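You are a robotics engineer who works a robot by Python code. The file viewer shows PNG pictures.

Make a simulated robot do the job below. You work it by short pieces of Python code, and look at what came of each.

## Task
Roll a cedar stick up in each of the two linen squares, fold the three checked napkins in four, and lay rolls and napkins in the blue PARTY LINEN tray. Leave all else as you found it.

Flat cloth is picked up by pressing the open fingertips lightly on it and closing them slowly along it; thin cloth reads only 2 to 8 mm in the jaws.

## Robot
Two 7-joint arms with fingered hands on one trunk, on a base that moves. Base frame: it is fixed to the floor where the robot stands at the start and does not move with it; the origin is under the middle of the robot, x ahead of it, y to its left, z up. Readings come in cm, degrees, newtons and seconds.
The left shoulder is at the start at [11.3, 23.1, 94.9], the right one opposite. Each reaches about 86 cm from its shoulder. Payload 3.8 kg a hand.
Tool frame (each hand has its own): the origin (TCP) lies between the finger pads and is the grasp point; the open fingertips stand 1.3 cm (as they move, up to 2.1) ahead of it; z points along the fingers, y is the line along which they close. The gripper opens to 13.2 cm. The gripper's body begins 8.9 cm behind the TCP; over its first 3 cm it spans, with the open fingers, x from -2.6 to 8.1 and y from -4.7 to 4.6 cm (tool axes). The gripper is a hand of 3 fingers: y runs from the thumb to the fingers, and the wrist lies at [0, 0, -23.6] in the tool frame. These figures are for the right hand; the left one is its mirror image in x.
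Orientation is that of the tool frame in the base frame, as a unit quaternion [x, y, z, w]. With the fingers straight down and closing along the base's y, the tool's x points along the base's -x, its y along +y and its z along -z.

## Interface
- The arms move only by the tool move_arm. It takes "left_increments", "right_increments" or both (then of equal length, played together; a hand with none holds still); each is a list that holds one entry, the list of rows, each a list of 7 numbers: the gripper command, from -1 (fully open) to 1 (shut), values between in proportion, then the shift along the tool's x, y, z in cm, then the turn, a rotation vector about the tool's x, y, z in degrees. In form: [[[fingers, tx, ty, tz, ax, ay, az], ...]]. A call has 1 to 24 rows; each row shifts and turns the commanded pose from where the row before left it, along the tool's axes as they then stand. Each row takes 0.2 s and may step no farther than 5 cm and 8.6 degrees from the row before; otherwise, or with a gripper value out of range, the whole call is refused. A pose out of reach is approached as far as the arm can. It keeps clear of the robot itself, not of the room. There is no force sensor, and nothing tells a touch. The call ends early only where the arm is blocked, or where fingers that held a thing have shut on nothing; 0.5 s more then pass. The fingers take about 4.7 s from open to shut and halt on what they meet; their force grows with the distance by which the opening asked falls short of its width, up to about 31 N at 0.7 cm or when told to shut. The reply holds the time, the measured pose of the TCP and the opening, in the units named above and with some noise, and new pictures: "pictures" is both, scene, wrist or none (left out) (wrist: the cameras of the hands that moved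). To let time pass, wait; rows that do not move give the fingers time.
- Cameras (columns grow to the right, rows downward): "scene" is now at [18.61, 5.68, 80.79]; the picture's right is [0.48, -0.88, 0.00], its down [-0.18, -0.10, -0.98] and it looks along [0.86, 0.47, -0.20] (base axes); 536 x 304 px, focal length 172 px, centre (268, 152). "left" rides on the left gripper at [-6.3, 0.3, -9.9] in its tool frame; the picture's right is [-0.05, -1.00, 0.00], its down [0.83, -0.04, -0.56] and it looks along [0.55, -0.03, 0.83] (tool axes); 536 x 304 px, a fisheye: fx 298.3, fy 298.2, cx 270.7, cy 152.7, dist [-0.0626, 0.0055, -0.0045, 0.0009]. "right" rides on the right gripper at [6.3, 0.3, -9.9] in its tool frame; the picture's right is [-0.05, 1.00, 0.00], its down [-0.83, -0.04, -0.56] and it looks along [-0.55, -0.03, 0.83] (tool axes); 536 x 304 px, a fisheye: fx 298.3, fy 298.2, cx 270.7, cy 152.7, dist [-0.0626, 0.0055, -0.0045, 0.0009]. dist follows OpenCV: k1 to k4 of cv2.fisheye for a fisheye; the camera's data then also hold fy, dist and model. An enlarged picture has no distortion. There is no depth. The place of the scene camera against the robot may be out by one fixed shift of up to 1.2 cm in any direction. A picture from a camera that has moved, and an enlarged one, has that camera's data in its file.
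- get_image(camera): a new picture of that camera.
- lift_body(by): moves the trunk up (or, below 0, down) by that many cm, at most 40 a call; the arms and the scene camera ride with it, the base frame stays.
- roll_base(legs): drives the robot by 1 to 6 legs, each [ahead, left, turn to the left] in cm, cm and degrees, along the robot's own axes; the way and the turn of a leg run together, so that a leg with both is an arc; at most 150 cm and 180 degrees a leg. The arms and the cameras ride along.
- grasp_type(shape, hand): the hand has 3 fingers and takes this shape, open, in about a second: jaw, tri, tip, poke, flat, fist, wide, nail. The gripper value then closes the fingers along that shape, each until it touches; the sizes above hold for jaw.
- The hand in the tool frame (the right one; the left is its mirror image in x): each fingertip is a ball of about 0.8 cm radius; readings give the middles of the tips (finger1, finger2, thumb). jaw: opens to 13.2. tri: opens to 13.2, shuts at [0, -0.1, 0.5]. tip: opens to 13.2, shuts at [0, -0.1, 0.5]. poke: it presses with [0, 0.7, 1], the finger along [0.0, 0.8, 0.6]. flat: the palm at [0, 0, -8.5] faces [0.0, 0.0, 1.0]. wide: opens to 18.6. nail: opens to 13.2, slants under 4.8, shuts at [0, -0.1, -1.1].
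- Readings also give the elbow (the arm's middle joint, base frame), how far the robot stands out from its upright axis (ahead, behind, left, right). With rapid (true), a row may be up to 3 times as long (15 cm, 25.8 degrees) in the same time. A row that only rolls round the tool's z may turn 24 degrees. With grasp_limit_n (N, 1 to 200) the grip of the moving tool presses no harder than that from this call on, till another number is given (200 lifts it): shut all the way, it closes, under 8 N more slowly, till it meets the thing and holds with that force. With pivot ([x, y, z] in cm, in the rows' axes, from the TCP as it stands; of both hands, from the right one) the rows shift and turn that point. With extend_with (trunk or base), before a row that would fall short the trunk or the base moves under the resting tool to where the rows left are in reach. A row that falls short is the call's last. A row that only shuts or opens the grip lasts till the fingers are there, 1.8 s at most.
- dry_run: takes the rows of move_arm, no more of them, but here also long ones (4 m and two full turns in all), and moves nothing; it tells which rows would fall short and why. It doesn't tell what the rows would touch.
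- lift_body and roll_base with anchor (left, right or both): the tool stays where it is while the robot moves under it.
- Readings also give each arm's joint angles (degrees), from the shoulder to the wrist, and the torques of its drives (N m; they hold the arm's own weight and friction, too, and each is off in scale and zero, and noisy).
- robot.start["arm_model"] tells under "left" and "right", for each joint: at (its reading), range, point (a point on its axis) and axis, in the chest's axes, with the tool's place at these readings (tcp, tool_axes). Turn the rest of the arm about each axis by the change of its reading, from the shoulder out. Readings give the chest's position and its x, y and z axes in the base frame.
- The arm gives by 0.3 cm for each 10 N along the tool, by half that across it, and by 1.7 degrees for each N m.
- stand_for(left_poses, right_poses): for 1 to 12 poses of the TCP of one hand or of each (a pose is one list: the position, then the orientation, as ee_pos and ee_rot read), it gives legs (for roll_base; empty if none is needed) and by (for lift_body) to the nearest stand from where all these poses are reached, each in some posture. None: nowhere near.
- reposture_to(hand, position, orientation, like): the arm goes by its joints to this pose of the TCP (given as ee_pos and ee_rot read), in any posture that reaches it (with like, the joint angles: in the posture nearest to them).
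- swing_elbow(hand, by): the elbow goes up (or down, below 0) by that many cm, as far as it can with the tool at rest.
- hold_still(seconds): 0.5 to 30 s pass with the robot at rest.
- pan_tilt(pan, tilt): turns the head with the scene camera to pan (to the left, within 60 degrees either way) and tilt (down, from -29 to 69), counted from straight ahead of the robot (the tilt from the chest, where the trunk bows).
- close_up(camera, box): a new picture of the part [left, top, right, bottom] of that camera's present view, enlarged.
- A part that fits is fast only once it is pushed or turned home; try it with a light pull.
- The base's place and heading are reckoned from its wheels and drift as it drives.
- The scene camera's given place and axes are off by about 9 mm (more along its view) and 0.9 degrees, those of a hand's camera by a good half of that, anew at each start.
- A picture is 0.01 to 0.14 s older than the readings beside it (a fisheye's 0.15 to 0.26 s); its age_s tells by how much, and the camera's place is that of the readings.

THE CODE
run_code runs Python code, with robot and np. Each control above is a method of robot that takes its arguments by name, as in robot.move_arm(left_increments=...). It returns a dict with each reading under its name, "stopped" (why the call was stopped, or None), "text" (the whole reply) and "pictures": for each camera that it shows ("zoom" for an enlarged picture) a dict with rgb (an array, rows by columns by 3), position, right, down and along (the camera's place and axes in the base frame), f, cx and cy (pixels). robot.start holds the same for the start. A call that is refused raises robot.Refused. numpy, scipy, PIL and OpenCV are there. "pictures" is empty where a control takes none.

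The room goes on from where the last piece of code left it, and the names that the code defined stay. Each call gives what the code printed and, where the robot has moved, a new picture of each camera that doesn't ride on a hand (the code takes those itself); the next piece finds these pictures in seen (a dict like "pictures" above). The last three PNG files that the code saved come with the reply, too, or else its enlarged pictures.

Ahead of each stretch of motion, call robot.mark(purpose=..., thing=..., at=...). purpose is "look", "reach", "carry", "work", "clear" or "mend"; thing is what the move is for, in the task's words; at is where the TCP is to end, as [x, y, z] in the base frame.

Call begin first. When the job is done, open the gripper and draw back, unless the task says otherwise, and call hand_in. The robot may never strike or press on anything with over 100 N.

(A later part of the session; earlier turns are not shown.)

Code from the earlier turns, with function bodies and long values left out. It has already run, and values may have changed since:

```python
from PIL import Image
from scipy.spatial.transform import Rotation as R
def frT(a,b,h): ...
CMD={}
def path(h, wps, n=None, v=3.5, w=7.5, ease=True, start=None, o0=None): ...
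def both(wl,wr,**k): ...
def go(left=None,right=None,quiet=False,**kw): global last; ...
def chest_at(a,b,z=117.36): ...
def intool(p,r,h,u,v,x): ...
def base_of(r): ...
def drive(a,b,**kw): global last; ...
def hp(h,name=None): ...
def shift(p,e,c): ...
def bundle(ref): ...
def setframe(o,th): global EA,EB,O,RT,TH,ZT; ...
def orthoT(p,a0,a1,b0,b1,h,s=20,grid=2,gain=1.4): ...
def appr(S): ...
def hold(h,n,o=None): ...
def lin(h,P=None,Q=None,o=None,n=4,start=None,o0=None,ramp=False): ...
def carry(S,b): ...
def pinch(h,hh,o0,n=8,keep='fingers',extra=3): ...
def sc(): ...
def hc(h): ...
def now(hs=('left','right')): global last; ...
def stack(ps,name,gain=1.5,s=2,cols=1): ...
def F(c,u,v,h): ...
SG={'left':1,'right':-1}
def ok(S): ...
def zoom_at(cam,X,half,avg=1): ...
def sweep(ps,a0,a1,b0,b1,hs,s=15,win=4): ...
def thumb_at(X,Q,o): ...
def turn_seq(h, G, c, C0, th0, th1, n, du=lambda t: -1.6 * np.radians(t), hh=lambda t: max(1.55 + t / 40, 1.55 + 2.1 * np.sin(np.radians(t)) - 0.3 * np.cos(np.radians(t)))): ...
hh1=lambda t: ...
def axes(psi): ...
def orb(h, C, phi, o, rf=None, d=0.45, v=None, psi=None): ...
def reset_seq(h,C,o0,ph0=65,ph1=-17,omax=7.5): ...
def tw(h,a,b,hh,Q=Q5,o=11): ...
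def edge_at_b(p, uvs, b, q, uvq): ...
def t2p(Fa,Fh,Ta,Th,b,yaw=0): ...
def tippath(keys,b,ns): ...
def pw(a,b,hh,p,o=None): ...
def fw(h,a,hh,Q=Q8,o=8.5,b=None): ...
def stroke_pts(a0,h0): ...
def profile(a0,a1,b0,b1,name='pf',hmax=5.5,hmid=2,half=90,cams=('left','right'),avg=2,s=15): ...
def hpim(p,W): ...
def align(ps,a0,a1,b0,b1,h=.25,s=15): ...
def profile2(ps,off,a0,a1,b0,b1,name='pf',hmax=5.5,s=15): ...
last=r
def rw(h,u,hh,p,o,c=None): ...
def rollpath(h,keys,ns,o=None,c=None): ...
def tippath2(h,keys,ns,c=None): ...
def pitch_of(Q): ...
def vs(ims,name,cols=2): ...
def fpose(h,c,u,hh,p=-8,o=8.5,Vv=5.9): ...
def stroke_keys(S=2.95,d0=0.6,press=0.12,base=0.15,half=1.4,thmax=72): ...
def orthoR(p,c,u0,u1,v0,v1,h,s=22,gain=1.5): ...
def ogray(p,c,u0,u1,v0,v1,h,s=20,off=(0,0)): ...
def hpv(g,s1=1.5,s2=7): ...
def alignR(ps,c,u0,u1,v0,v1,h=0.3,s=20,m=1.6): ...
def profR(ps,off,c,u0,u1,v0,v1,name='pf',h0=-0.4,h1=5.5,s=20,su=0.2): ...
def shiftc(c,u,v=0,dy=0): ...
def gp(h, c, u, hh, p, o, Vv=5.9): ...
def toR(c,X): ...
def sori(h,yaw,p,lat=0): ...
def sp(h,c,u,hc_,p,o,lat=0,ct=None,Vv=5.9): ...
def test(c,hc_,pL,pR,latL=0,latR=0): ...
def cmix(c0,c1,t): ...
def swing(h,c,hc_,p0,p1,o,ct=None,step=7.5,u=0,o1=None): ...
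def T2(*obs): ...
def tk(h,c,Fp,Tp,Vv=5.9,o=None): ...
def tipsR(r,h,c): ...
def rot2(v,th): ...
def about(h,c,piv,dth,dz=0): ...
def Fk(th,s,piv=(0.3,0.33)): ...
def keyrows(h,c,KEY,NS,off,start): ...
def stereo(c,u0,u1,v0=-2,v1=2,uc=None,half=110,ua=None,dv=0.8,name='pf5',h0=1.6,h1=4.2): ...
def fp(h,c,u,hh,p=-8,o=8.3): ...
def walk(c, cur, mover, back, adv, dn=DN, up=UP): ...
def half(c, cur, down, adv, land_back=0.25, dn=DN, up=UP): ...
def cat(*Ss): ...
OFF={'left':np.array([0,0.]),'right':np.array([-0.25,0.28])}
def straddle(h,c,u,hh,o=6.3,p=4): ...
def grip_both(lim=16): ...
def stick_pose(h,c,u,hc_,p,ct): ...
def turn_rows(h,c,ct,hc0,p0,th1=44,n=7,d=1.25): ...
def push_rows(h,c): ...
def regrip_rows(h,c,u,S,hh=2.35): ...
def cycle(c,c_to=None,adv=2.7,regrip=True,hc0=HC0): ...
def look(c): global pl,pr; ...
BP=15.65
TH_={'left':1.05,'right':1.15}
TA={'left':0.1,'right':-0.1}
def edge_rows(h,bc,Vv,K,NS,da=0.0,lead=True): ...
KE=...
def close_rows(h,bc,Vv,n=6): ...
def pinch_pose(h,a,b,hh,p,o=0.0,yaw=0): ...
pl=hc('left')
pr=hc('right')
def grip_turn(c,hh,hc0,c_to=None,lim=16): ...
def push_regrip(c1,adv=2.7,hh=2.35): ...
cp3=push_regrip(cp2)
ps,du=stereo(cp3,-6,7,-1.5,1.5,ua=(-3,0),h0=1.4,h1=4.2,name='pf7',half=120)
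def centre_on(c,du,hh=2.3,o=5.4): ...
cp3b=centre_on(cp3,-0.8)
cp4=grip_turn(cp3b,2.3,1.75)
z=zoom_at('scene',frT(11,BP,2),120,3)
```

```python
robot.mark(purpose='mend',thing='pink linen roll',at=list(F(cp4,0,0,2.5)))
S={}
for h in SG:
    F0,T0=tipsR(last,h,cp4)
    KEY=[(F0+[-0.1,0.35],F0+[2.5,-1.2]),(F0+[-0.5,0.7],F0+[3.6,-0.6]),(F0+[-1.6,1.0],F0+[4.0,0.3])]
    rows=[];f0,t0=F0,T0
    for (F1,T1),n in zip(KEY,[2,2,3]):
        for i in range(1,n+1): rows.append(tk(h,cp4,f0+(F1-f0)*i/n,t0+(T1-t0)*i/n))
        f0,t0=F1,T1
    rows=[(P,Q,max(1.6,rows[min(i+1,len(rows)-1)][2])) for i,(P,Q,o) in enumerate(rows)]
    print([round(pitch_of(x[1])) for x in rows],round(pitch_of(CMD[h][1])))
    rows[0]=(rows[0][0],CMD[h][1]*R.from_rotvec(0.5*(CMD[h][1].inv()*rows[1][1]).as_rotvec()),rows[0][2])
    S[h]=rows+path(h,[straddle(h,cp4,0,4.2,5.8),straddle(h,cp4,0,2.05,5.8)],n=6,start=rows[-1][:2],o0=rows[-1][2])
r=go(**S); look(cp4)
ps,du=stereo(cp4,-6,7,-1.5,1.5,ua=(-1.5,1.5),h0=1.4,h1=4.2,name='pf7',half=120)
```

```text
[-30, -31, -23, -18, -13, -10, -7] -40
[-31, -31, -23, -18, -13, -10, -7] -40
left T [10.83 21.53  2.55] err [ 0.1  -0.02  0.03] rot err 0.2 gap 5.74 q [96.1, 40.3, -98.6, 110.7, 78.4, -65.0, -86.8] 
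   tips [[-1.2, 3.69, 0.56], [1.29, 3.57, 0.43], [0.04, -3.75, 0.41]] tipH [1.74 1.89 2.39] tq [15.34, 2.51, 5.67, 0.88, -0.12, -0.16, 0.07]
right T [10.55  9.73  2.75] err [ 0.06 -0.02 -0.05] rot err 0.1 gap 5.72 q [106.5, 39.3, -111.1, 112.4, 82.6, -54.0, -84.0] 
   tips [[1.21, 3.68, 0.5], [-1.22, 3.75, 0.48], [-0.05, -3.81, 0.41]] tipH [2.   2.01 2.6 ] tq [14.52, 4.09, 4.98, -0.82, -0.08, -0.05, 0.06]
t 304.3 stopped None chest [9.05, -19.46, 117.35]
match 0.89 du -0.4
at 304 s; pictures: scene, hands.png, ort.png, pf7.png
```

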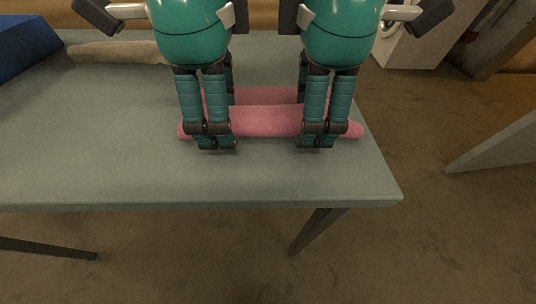

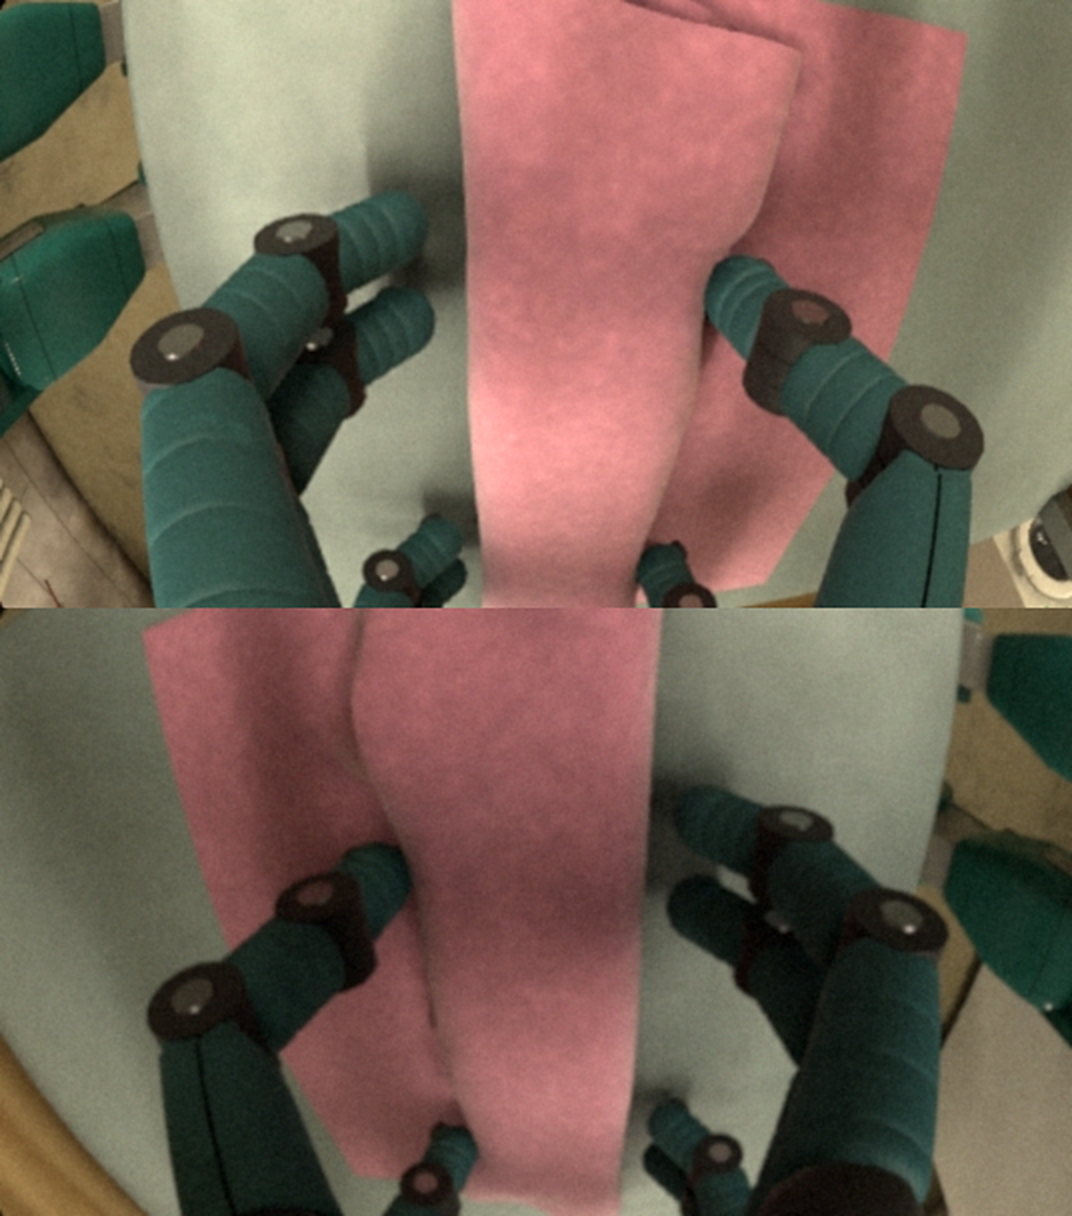

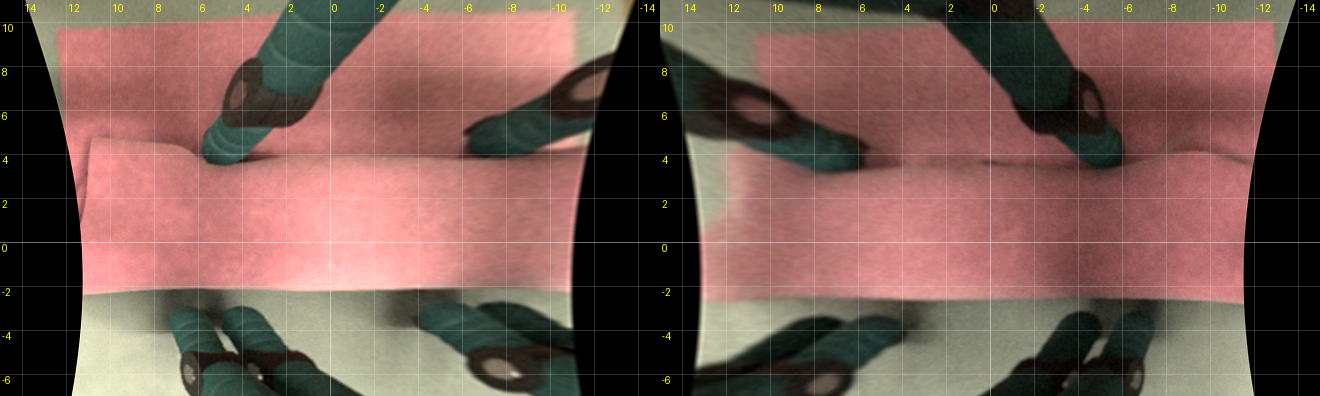

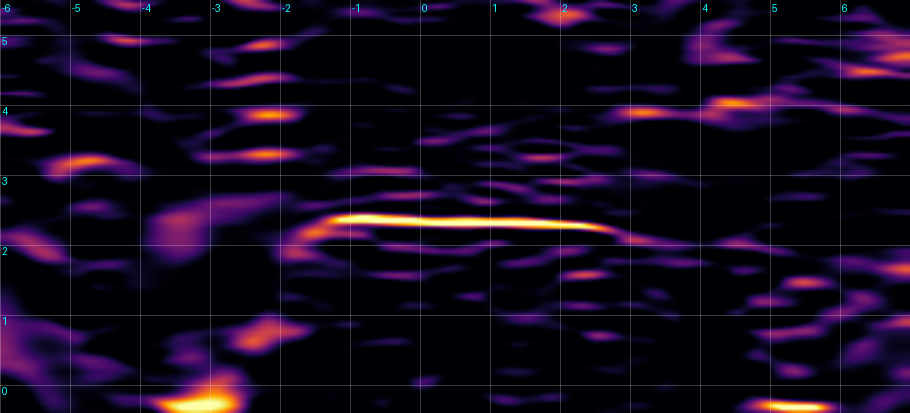

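```python
cq=shiftc(cp4,-0.55)
S={h:lin(h,*straddle(h,cq,0,2.0,5.0,-3),n=2) for h in SG}; go(**S,quiet=True)
r,ym=grip_both(12)
hc0=1.6; ctc={h:np.array([0,ym[h],0.47+2.0-hc0]) for h in SG}
cq1=(16.0,BP,0.0)
def back_rows(h,c,ct,hc0,p0,th1=44,n=7,d=1.25):
    out=[]
    for th in -np.linspace(0,th1,n+1)[1:]:
        cc=np.array([-d,-d])+rot2((d,d),th)
        out.append(stick_pose(h,c,cc[0],hc0+cc[1],p0-th,ct))
    return out
S=cat(both([stick_pose('left',cq1,0,hc0+0.05,-3,ctc['left'])],[stick_pose('right',cq1,0,hc0+0.05,-3,ctc['right'])],v=1.3),{h:back_rows(h,cq1,ctc[h],hc0+0.1,-3) for h in SG})
ok(S); r=go(**S)
for h in SG: print(h,tipsR(last,h,cq1))
look(cq1)
```

```text
left gap 2.42 tips y [ 1.89  1.91 -2.49] err [0.06 0.   0.11]
right gap 2.4 tips y [ 2.    1.96 -2.4 ] err [ 0.07 -0.   -0.05]
left T [14.09 21.5   2.9 ] err [ 0.1  -0.05  0.22] rot err 0.4 gap 2.46 q [94.2, 33.2, -109.7, 124.0, 29.0, -83.4, -51.4] 
   tips [[-1.22, 1.89, 0.6], [1.17, 1.91, 0.62], [0.0, -2.6, 0.47]] tipH [1.2  1.18 4.26] tq [13.0, 2.86, 3.17, 0.91, -0.21, -0.63, 0.2]
right T [13.82  9.74  3.01] err [ 0.02 -0.01 -0.01] rot err 0.3 gap 2.36 q [103.4, 30.4, -119.4, 125.3, 31.1, -77.9, -41.0] 
   tips [[1.21, 2.0, 0.62], [-1.18, 1.96, 0.64], [0.0, -2.51, 0.53]] tipH [1.23 1.25 4.26] tq [12.36, 3.02, 3.11, 0.83, -0.07, -0.36, 0.07]
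t 311.7 stopped None chest [9.0, -19.47, 117.37]
left (array([-2.94,  1.19]), array([0.35, 4.26]))
right (array([-3.26,  1.24]), array([0.07, 4.26]))
at 312 s; pictures: scene, hands.png, ort.png
```

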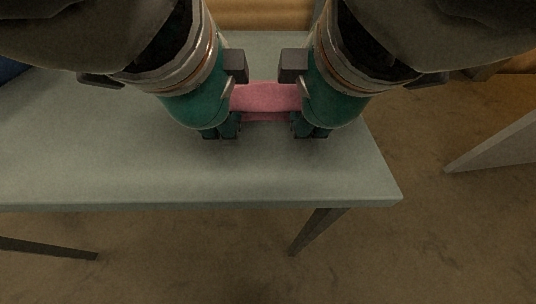

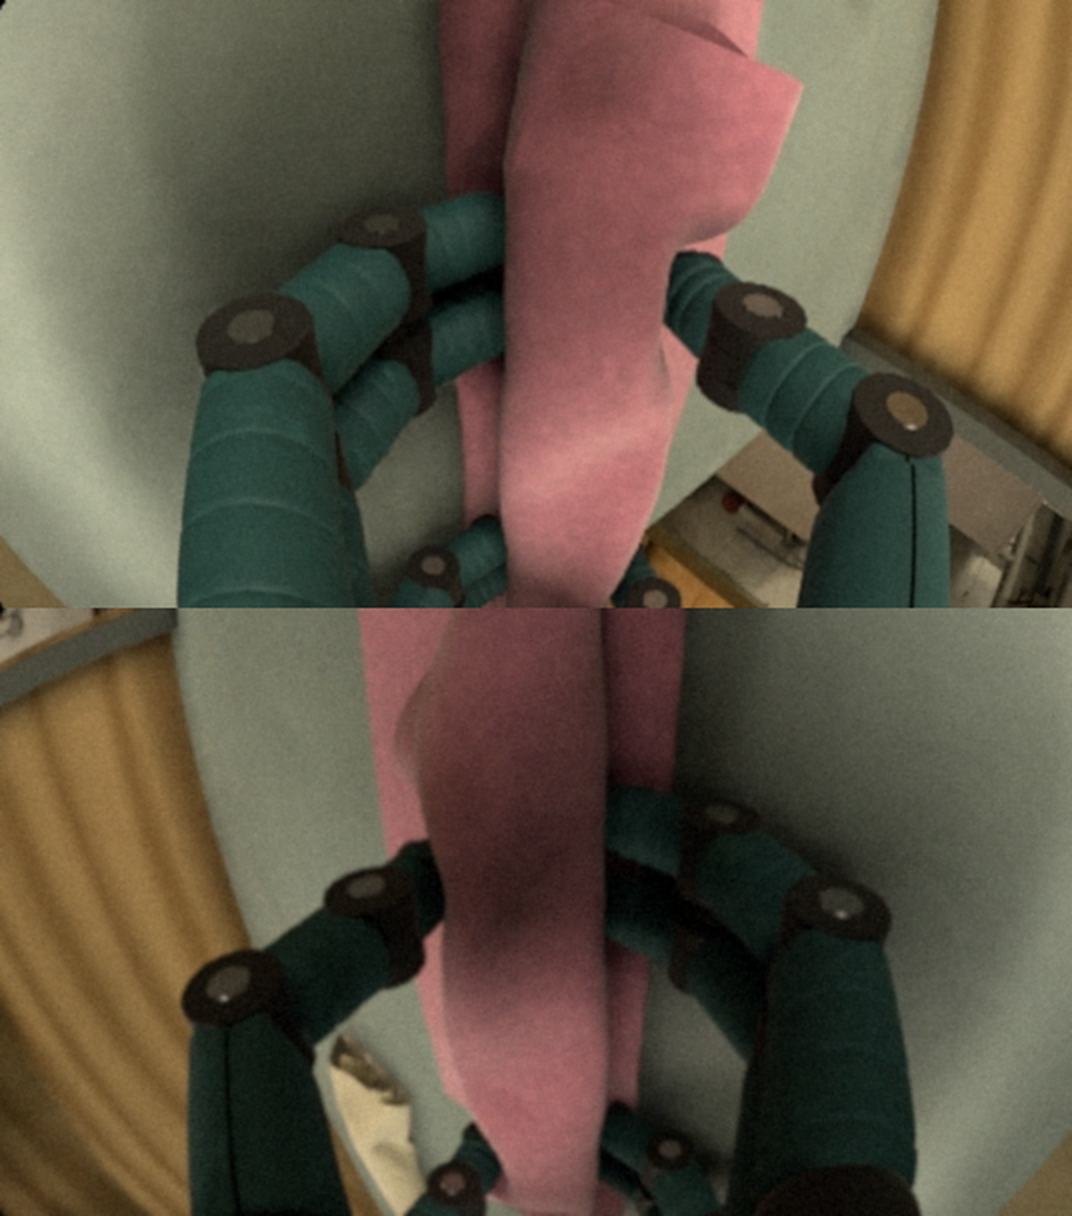

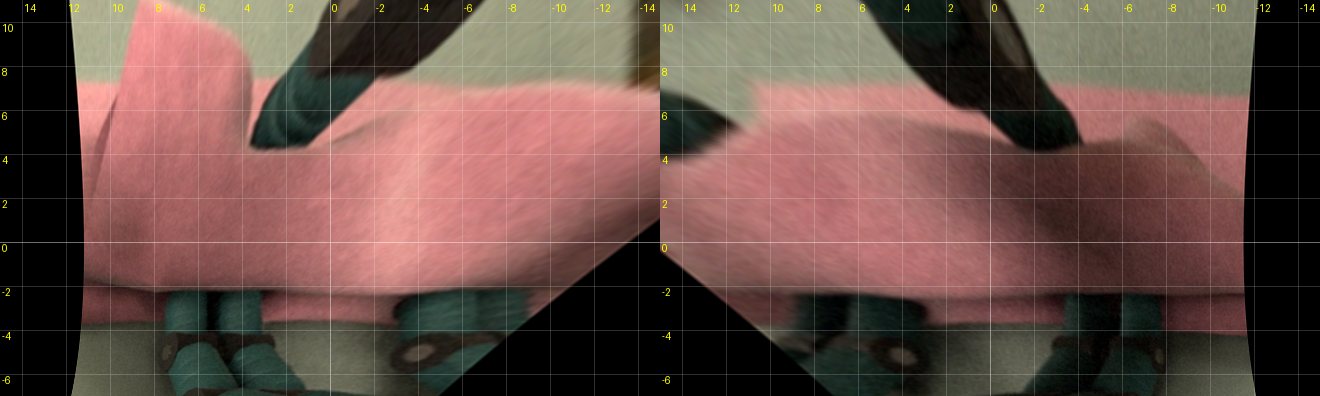

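```python
PB=[((-0.25,0.3),(0.1,0.5)),((-1.0,0.6),(-0.1,0.2)),((-1.9,0.8),(-0.5,0.0)),((-3.0,1.0),(-1.0,-0.1)),((-4.0,1.1),(-1.5,-0.15)),((-4.9,1.2),(-1.95,-0.15)),((-5.0,2.2),(-1.8,0.8))]
S={}
for h in SG:
    F0,T0=tipsR(last,h,cq1)
    rows=keyrows(h,cq1,[(F0+k[0],T0+k[1]) for k in PB],[2,2,2,1,1,1,1],np.zeros(2),(F0,T0))
    S[h]=rows+path(h,[straddle(h,cq1,-2.9,4.7,5.0,6),straddle(h,cq1,-2.6,4.6,4.6)],n=3,start=rows[-1][:2],o0=rows[-1][2])
print([round(pitch_of(x[1])) for x in S['left']])
ok(S); r=go(**S)
cq2=shiftc(cq1,-2.6); look(cq2)
ps,du=stereo(cq2,-6,7,-1.5,1.5,ua=(-1.5,1.5),h0=1.4,h1=4.2,name='pf7',half=120)
```

```text
[42, 42, 37, 32, 29, 26, 20, 17, 15, 14, 10, 6, 4]
left T [13.54 21.52  5.1 ] err [ 0.17 -0.03  0.03] rot err 0.2 gap 4.58 q [99.9, 41.0, -98.8, 106.8, 84.5, -64.4, -92.3] 
   tips [[-1.19, 3.03, 0.66], [1.17, 3.11, 0.63], [-0.03, -3.17, 0.43]] tipH [4.23 4.26 4.89] tq [16.56, 3.18, 5.7, 0.66, -0.27, -0.19, 0.12]
right T [13.14  9.67  5.24] err [ 0.03 -0.08 -0.11] rot err 0.2 gap 4.56 q [110.8, 39.8, -112.4, 108.6, 90.6, -52.8, -91.3] 
   tips [[1.19, 3.09, 0.56], [-1.2, 3.04, 0.64], [-0.06, -3.21, 0.35]] tipH [4.47 4.39 5.11] tq [15.7, 4.1, 4.96, -1.33, -0.14, -0.05, 0.09]
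t 314.8 stopped None chest [8.99, -19.46, 117.42]
match 0.49 du -0.45
at 315 s; pictures: scene, hands.png, ort.png, pf7.png
```

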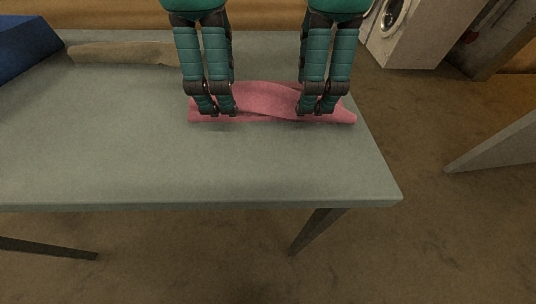

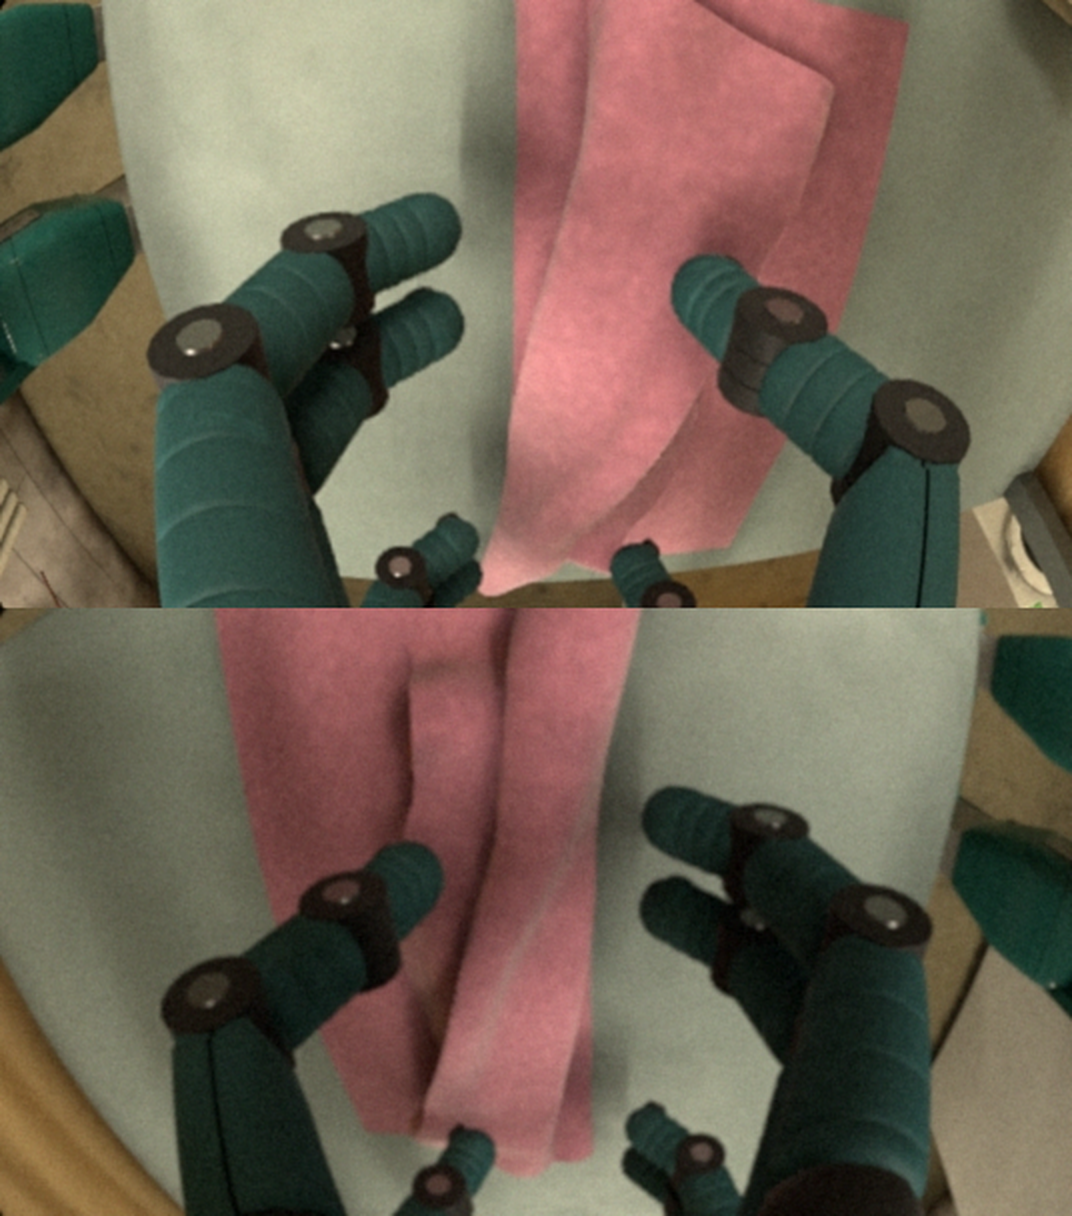

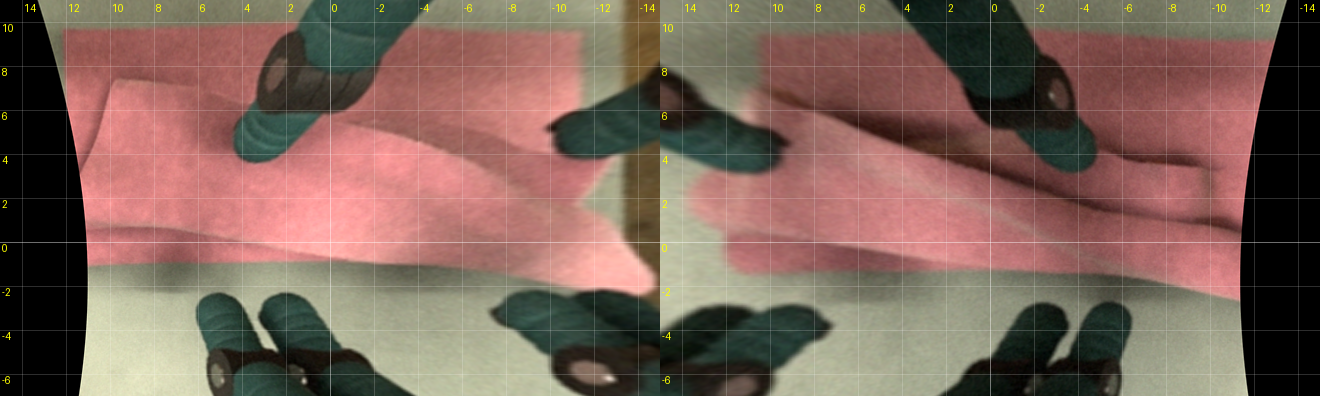

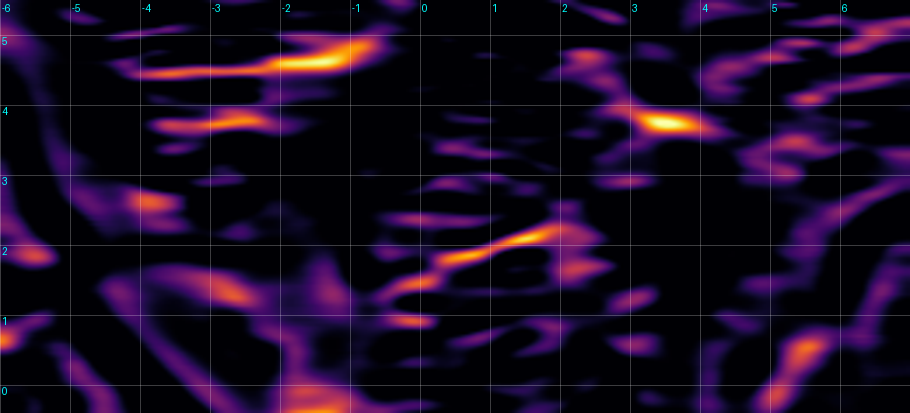

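```python
pz=[zoom_at('left',F(cq2,3,7,2),110,4),zoom_at('left',F(cq2,2,-5,2),80,4),zoom_at('right',F(cq2,1.5,-7,2),110,4),zoom_at('right',F(cq2,3,5,2),80,4)]
stack(pz,'val',gain=1.8,s=1,cols=2)
im=Image.open('val.png'); im=im.resize((int(im.width*1.3),int(im.height*1.3)),Image.LANCZOS); im.save('val.png')
z=zoom_at('scene',frT(15,BP,2),100,4); stack([z],'zs',gain=1.6,s=2)
print(toR(cq2,pl['position']),toR(cq2,pr['position']))
```

```text
[-1.45 12.17 14.82] [ -1.23 -12.56  16.09]
at 315 s; pictures: val.png, zs.png
```

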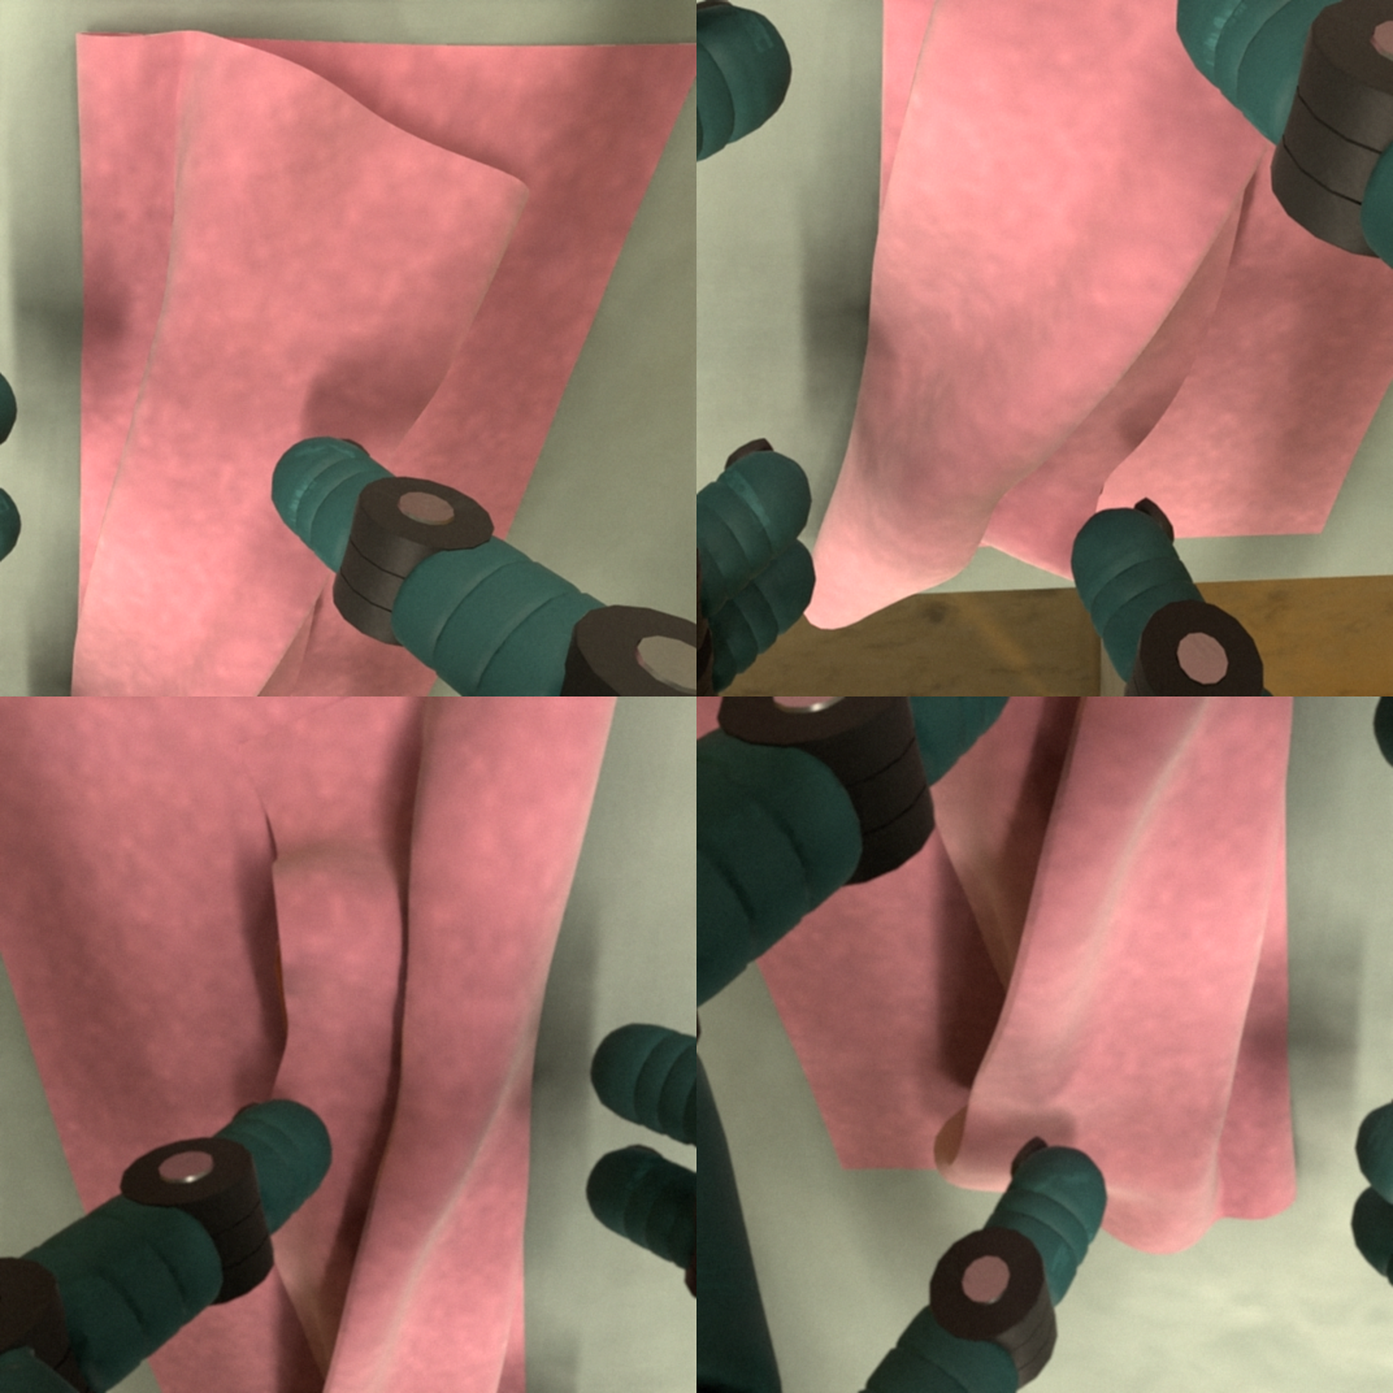

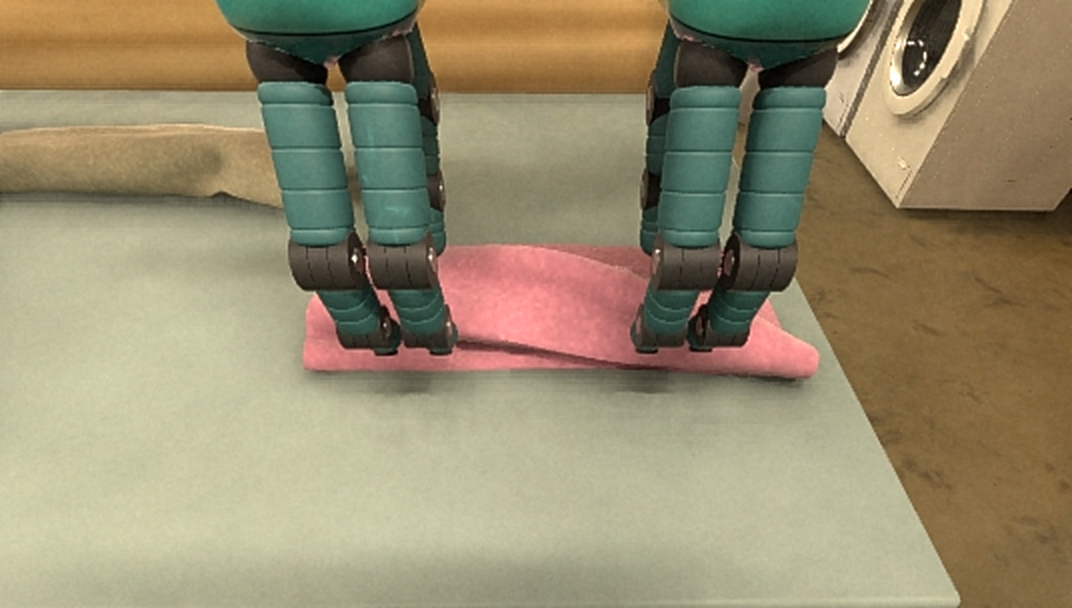

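```python
pzr=zoom_at('right',F(cq2,2,-5,2),130,6); pzl=zoom_at('left',F(cq2,2,-2,2),130,6)
vs([orthoR(p,cq2,-4,9,-14,8,2.75,s=28,gain=1.7) for p in (pzl,pzr)],'ort')
ims=[]
for v0,v1 in [(-9,-7),(-6,-4),(-2,0),(2,4)]:
    X=F(cq2,2.5,(v0+v1)/2,2); ps=[zoom_at(cm,X,90,6) for cm in ('left','right')]
    ims.append(profR(ps,(-0.45,0.8),cq2,-3,8,v0,v1,name=None,h1=5))
vs(ims,'pf8',cols=2)
```

```text
at 315 s; pictures: ort.png, pf8.png
```

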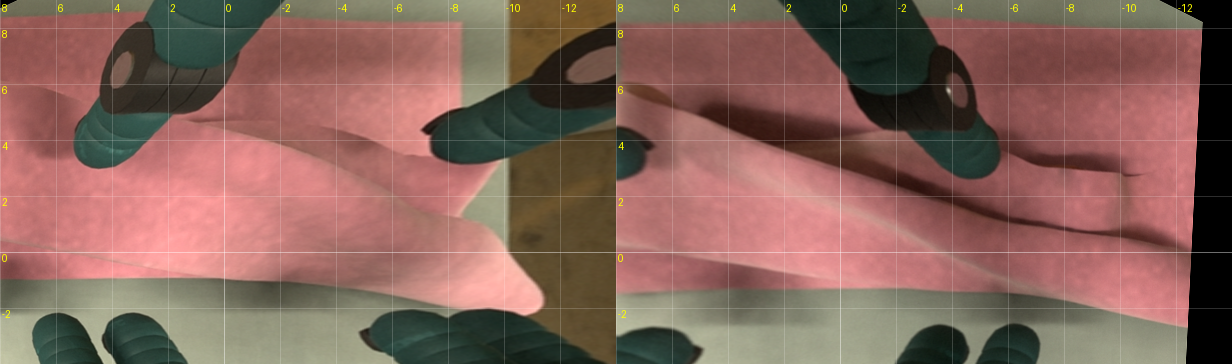

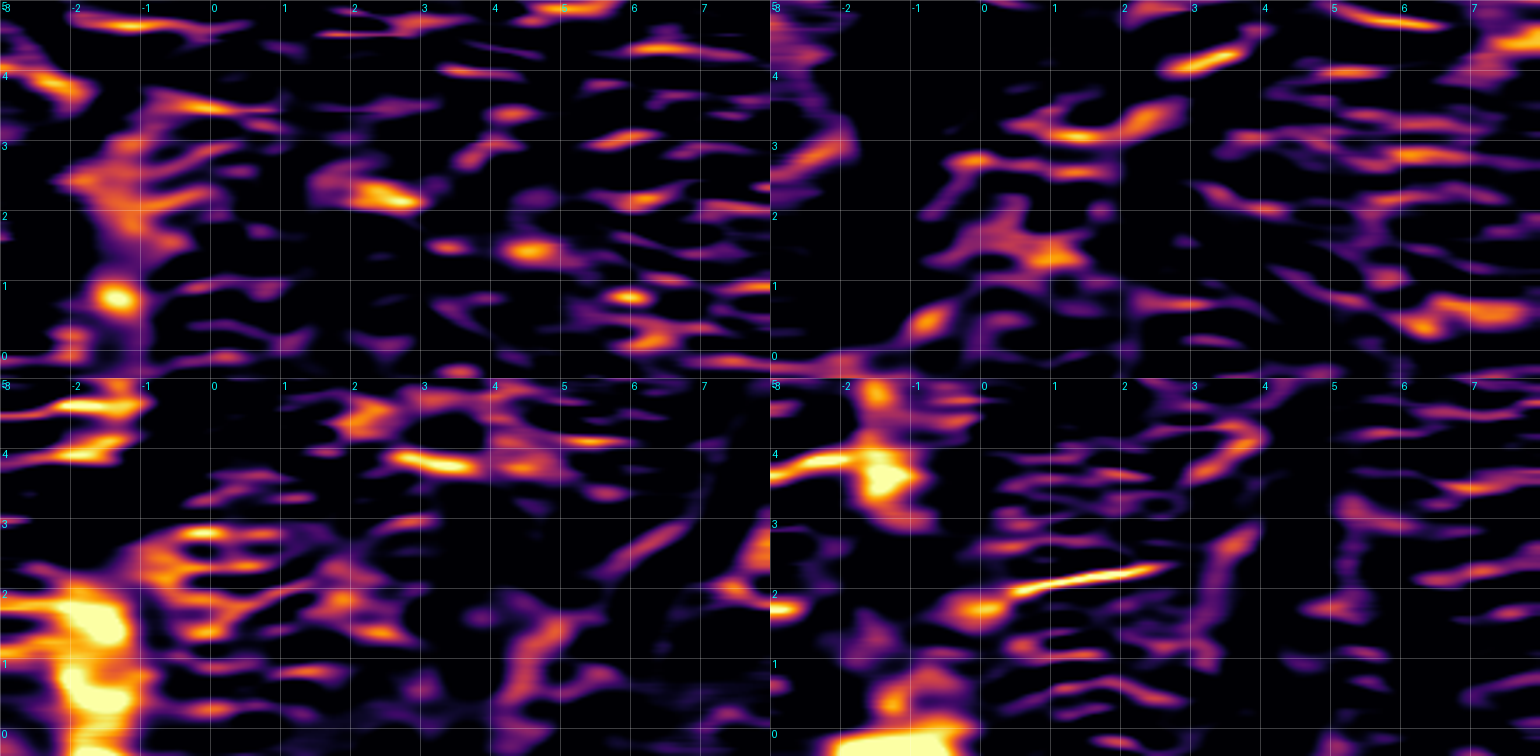

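```python
import inspect
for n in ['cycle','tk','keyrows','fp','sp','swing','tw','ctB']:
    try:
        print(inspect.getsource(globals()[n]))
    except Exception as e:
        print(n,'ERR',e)
print(KE,TA,TH_,OFF,SG)
look(cq2)
p=zoom_at('scene',F(cq2,3,0,1),70,4); stack([p],'s1',gain=1.5,s=2)
```

```text
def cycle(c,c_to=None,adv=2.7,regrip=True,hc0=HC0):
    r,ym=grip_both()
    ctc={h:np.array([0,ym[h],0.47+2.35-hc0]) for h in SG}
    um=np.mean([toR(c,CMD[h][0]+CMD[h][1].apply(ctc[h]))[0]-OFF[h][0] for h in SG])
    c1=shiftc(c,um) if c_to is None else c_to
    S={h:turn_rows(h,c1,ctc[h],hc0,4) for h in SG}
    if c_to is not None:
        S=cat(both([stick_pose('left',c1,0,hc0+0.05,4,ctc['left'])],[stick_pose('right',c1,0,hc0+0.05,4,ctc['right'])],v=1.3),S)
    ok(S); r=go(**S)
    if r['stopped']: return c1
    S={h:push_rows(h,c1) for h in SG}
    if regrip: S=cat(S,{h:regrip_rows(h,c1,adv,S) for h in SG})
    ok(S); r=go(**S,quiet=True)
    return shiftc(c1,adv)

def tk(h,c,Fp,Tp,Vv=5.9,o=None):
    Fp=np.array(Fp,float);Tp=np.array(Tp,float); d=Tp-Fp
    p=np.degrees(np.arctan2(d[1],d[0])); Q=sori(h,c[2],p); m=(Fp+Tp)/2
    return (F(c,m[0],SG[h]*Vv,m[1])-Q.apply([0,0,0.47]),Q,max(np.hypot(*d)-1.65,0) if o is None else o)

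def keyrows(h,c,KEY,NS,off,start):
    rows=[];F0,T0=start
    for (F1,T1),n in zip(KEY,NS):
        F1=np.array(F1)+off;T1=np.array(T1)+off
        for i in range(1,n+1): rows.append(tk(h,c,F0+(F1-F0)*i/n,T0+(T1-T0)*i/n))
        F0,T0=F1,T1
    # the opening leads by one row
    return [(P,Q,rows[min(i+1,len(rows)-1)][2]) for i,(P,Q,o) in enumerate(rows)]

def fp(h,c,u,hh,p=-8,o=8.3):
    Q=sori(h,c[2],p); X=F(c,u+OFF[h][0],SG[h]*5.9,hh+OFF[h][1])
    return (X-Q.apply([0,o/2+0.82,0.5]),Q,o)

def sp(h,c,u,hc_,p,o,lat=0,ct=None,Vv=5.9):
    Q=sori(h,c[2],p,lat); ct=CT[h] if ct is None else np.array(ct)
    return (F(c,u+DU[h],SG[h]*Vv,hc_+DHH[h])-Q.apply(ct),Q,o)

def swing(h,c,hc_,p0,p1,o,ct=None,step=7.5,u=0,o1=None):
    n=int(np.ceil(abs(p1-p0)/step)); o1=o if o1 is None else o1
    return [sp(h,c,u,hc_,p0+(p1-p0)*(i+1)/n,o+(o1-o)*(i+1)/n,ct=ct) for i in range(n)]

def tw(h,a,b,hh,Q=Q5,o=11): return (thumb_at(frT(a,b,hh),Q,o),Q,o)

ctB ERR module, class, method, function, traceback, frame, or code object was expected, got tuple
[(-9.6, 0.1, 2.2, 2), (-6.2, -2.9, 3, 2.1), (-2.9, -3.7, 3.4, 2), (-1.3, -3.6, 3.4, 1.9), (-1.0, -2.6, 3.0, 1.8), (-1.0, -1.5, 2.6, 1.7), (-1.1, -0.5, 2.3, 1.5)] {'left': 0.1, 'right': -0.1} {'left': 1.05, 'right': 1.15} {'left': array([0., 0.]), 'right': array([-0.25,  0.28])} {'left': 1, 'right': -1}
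at 315 s; pictures: hands.png, ort.png, s1.png
```

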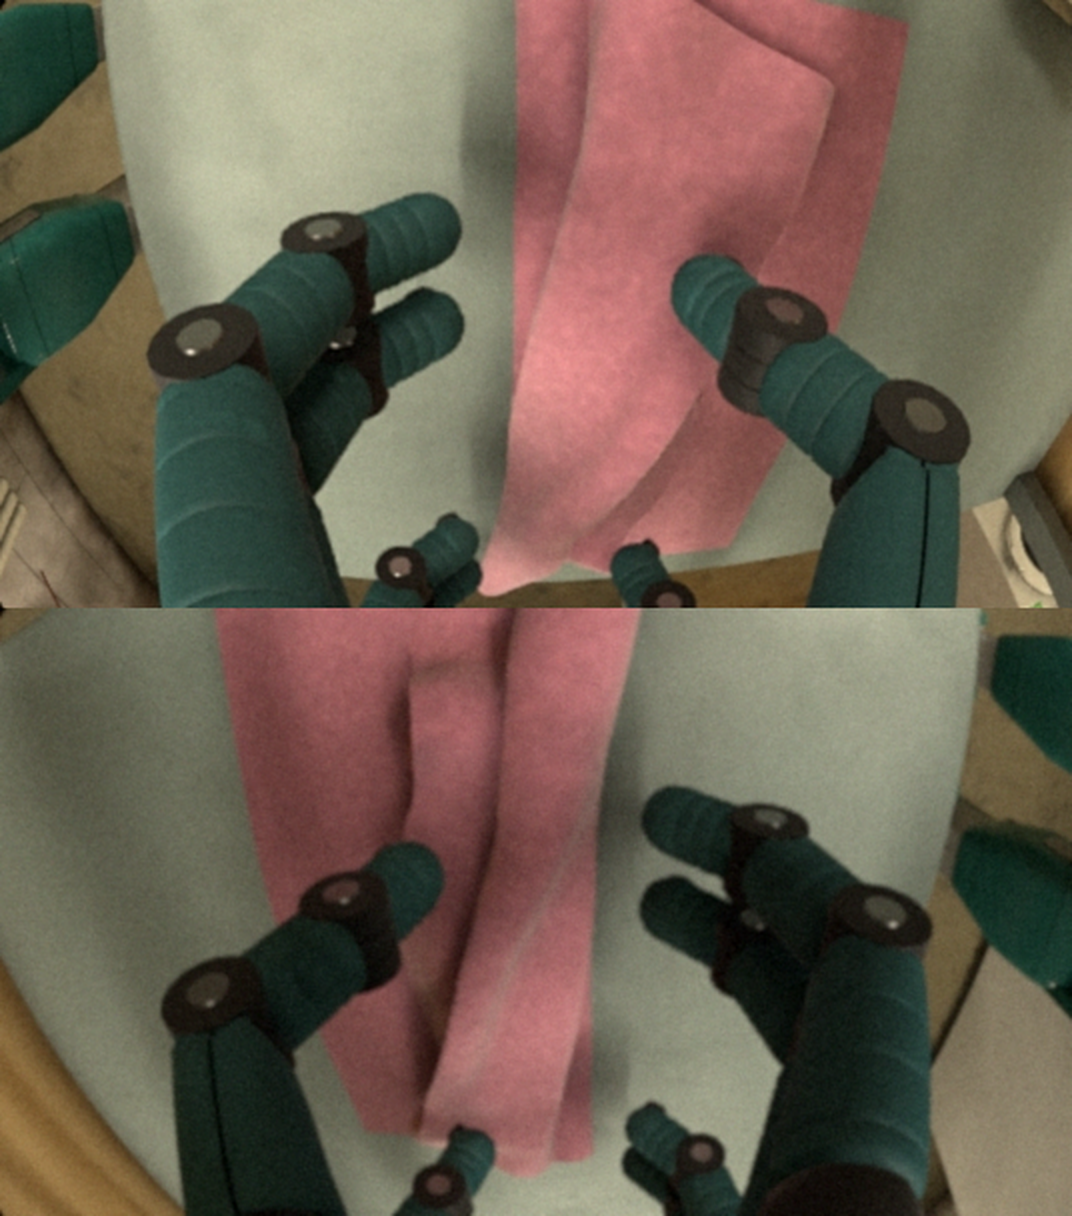

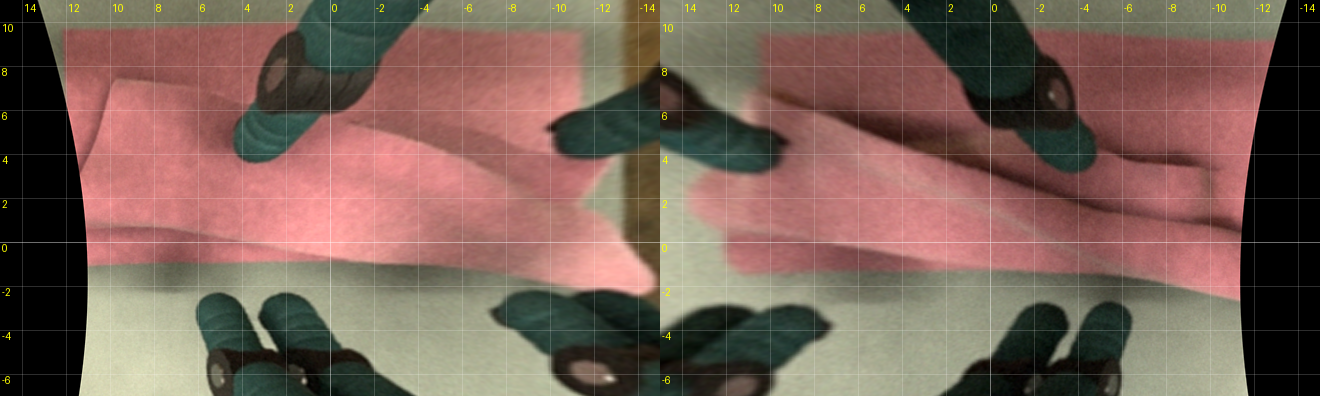

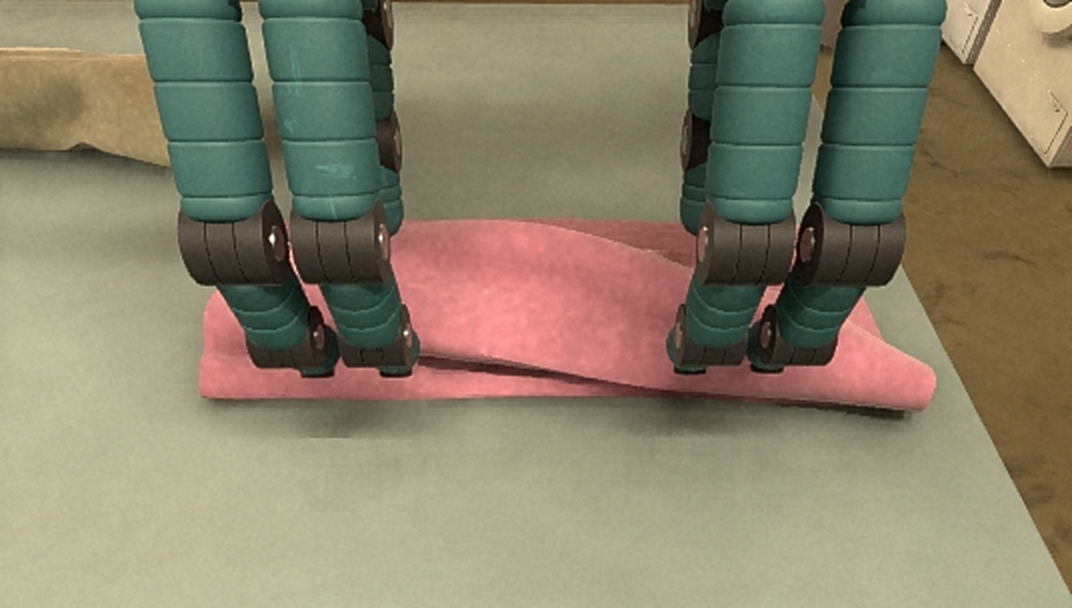

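```python
p1=zoom_at('right',F(cq2,3,2,2),110,6); p2=zoom_at('right',F(cq2,3,-7,2),110,6)
stack([p1,p2],'zr',gain=2.3,s=1.6)
p3=zoom_at('left',F(cq2,3,-4,2),110,6); p4=zoom_at('left',F(cq2,4,8,2),110,6)
stack([p3,p4],'zl',gain=1.5,s=1.6)
print(p1['rgb'].shape)
```

```text
(536, 536, 3)
at 315 s; pictures: zr.png, zl.png
```

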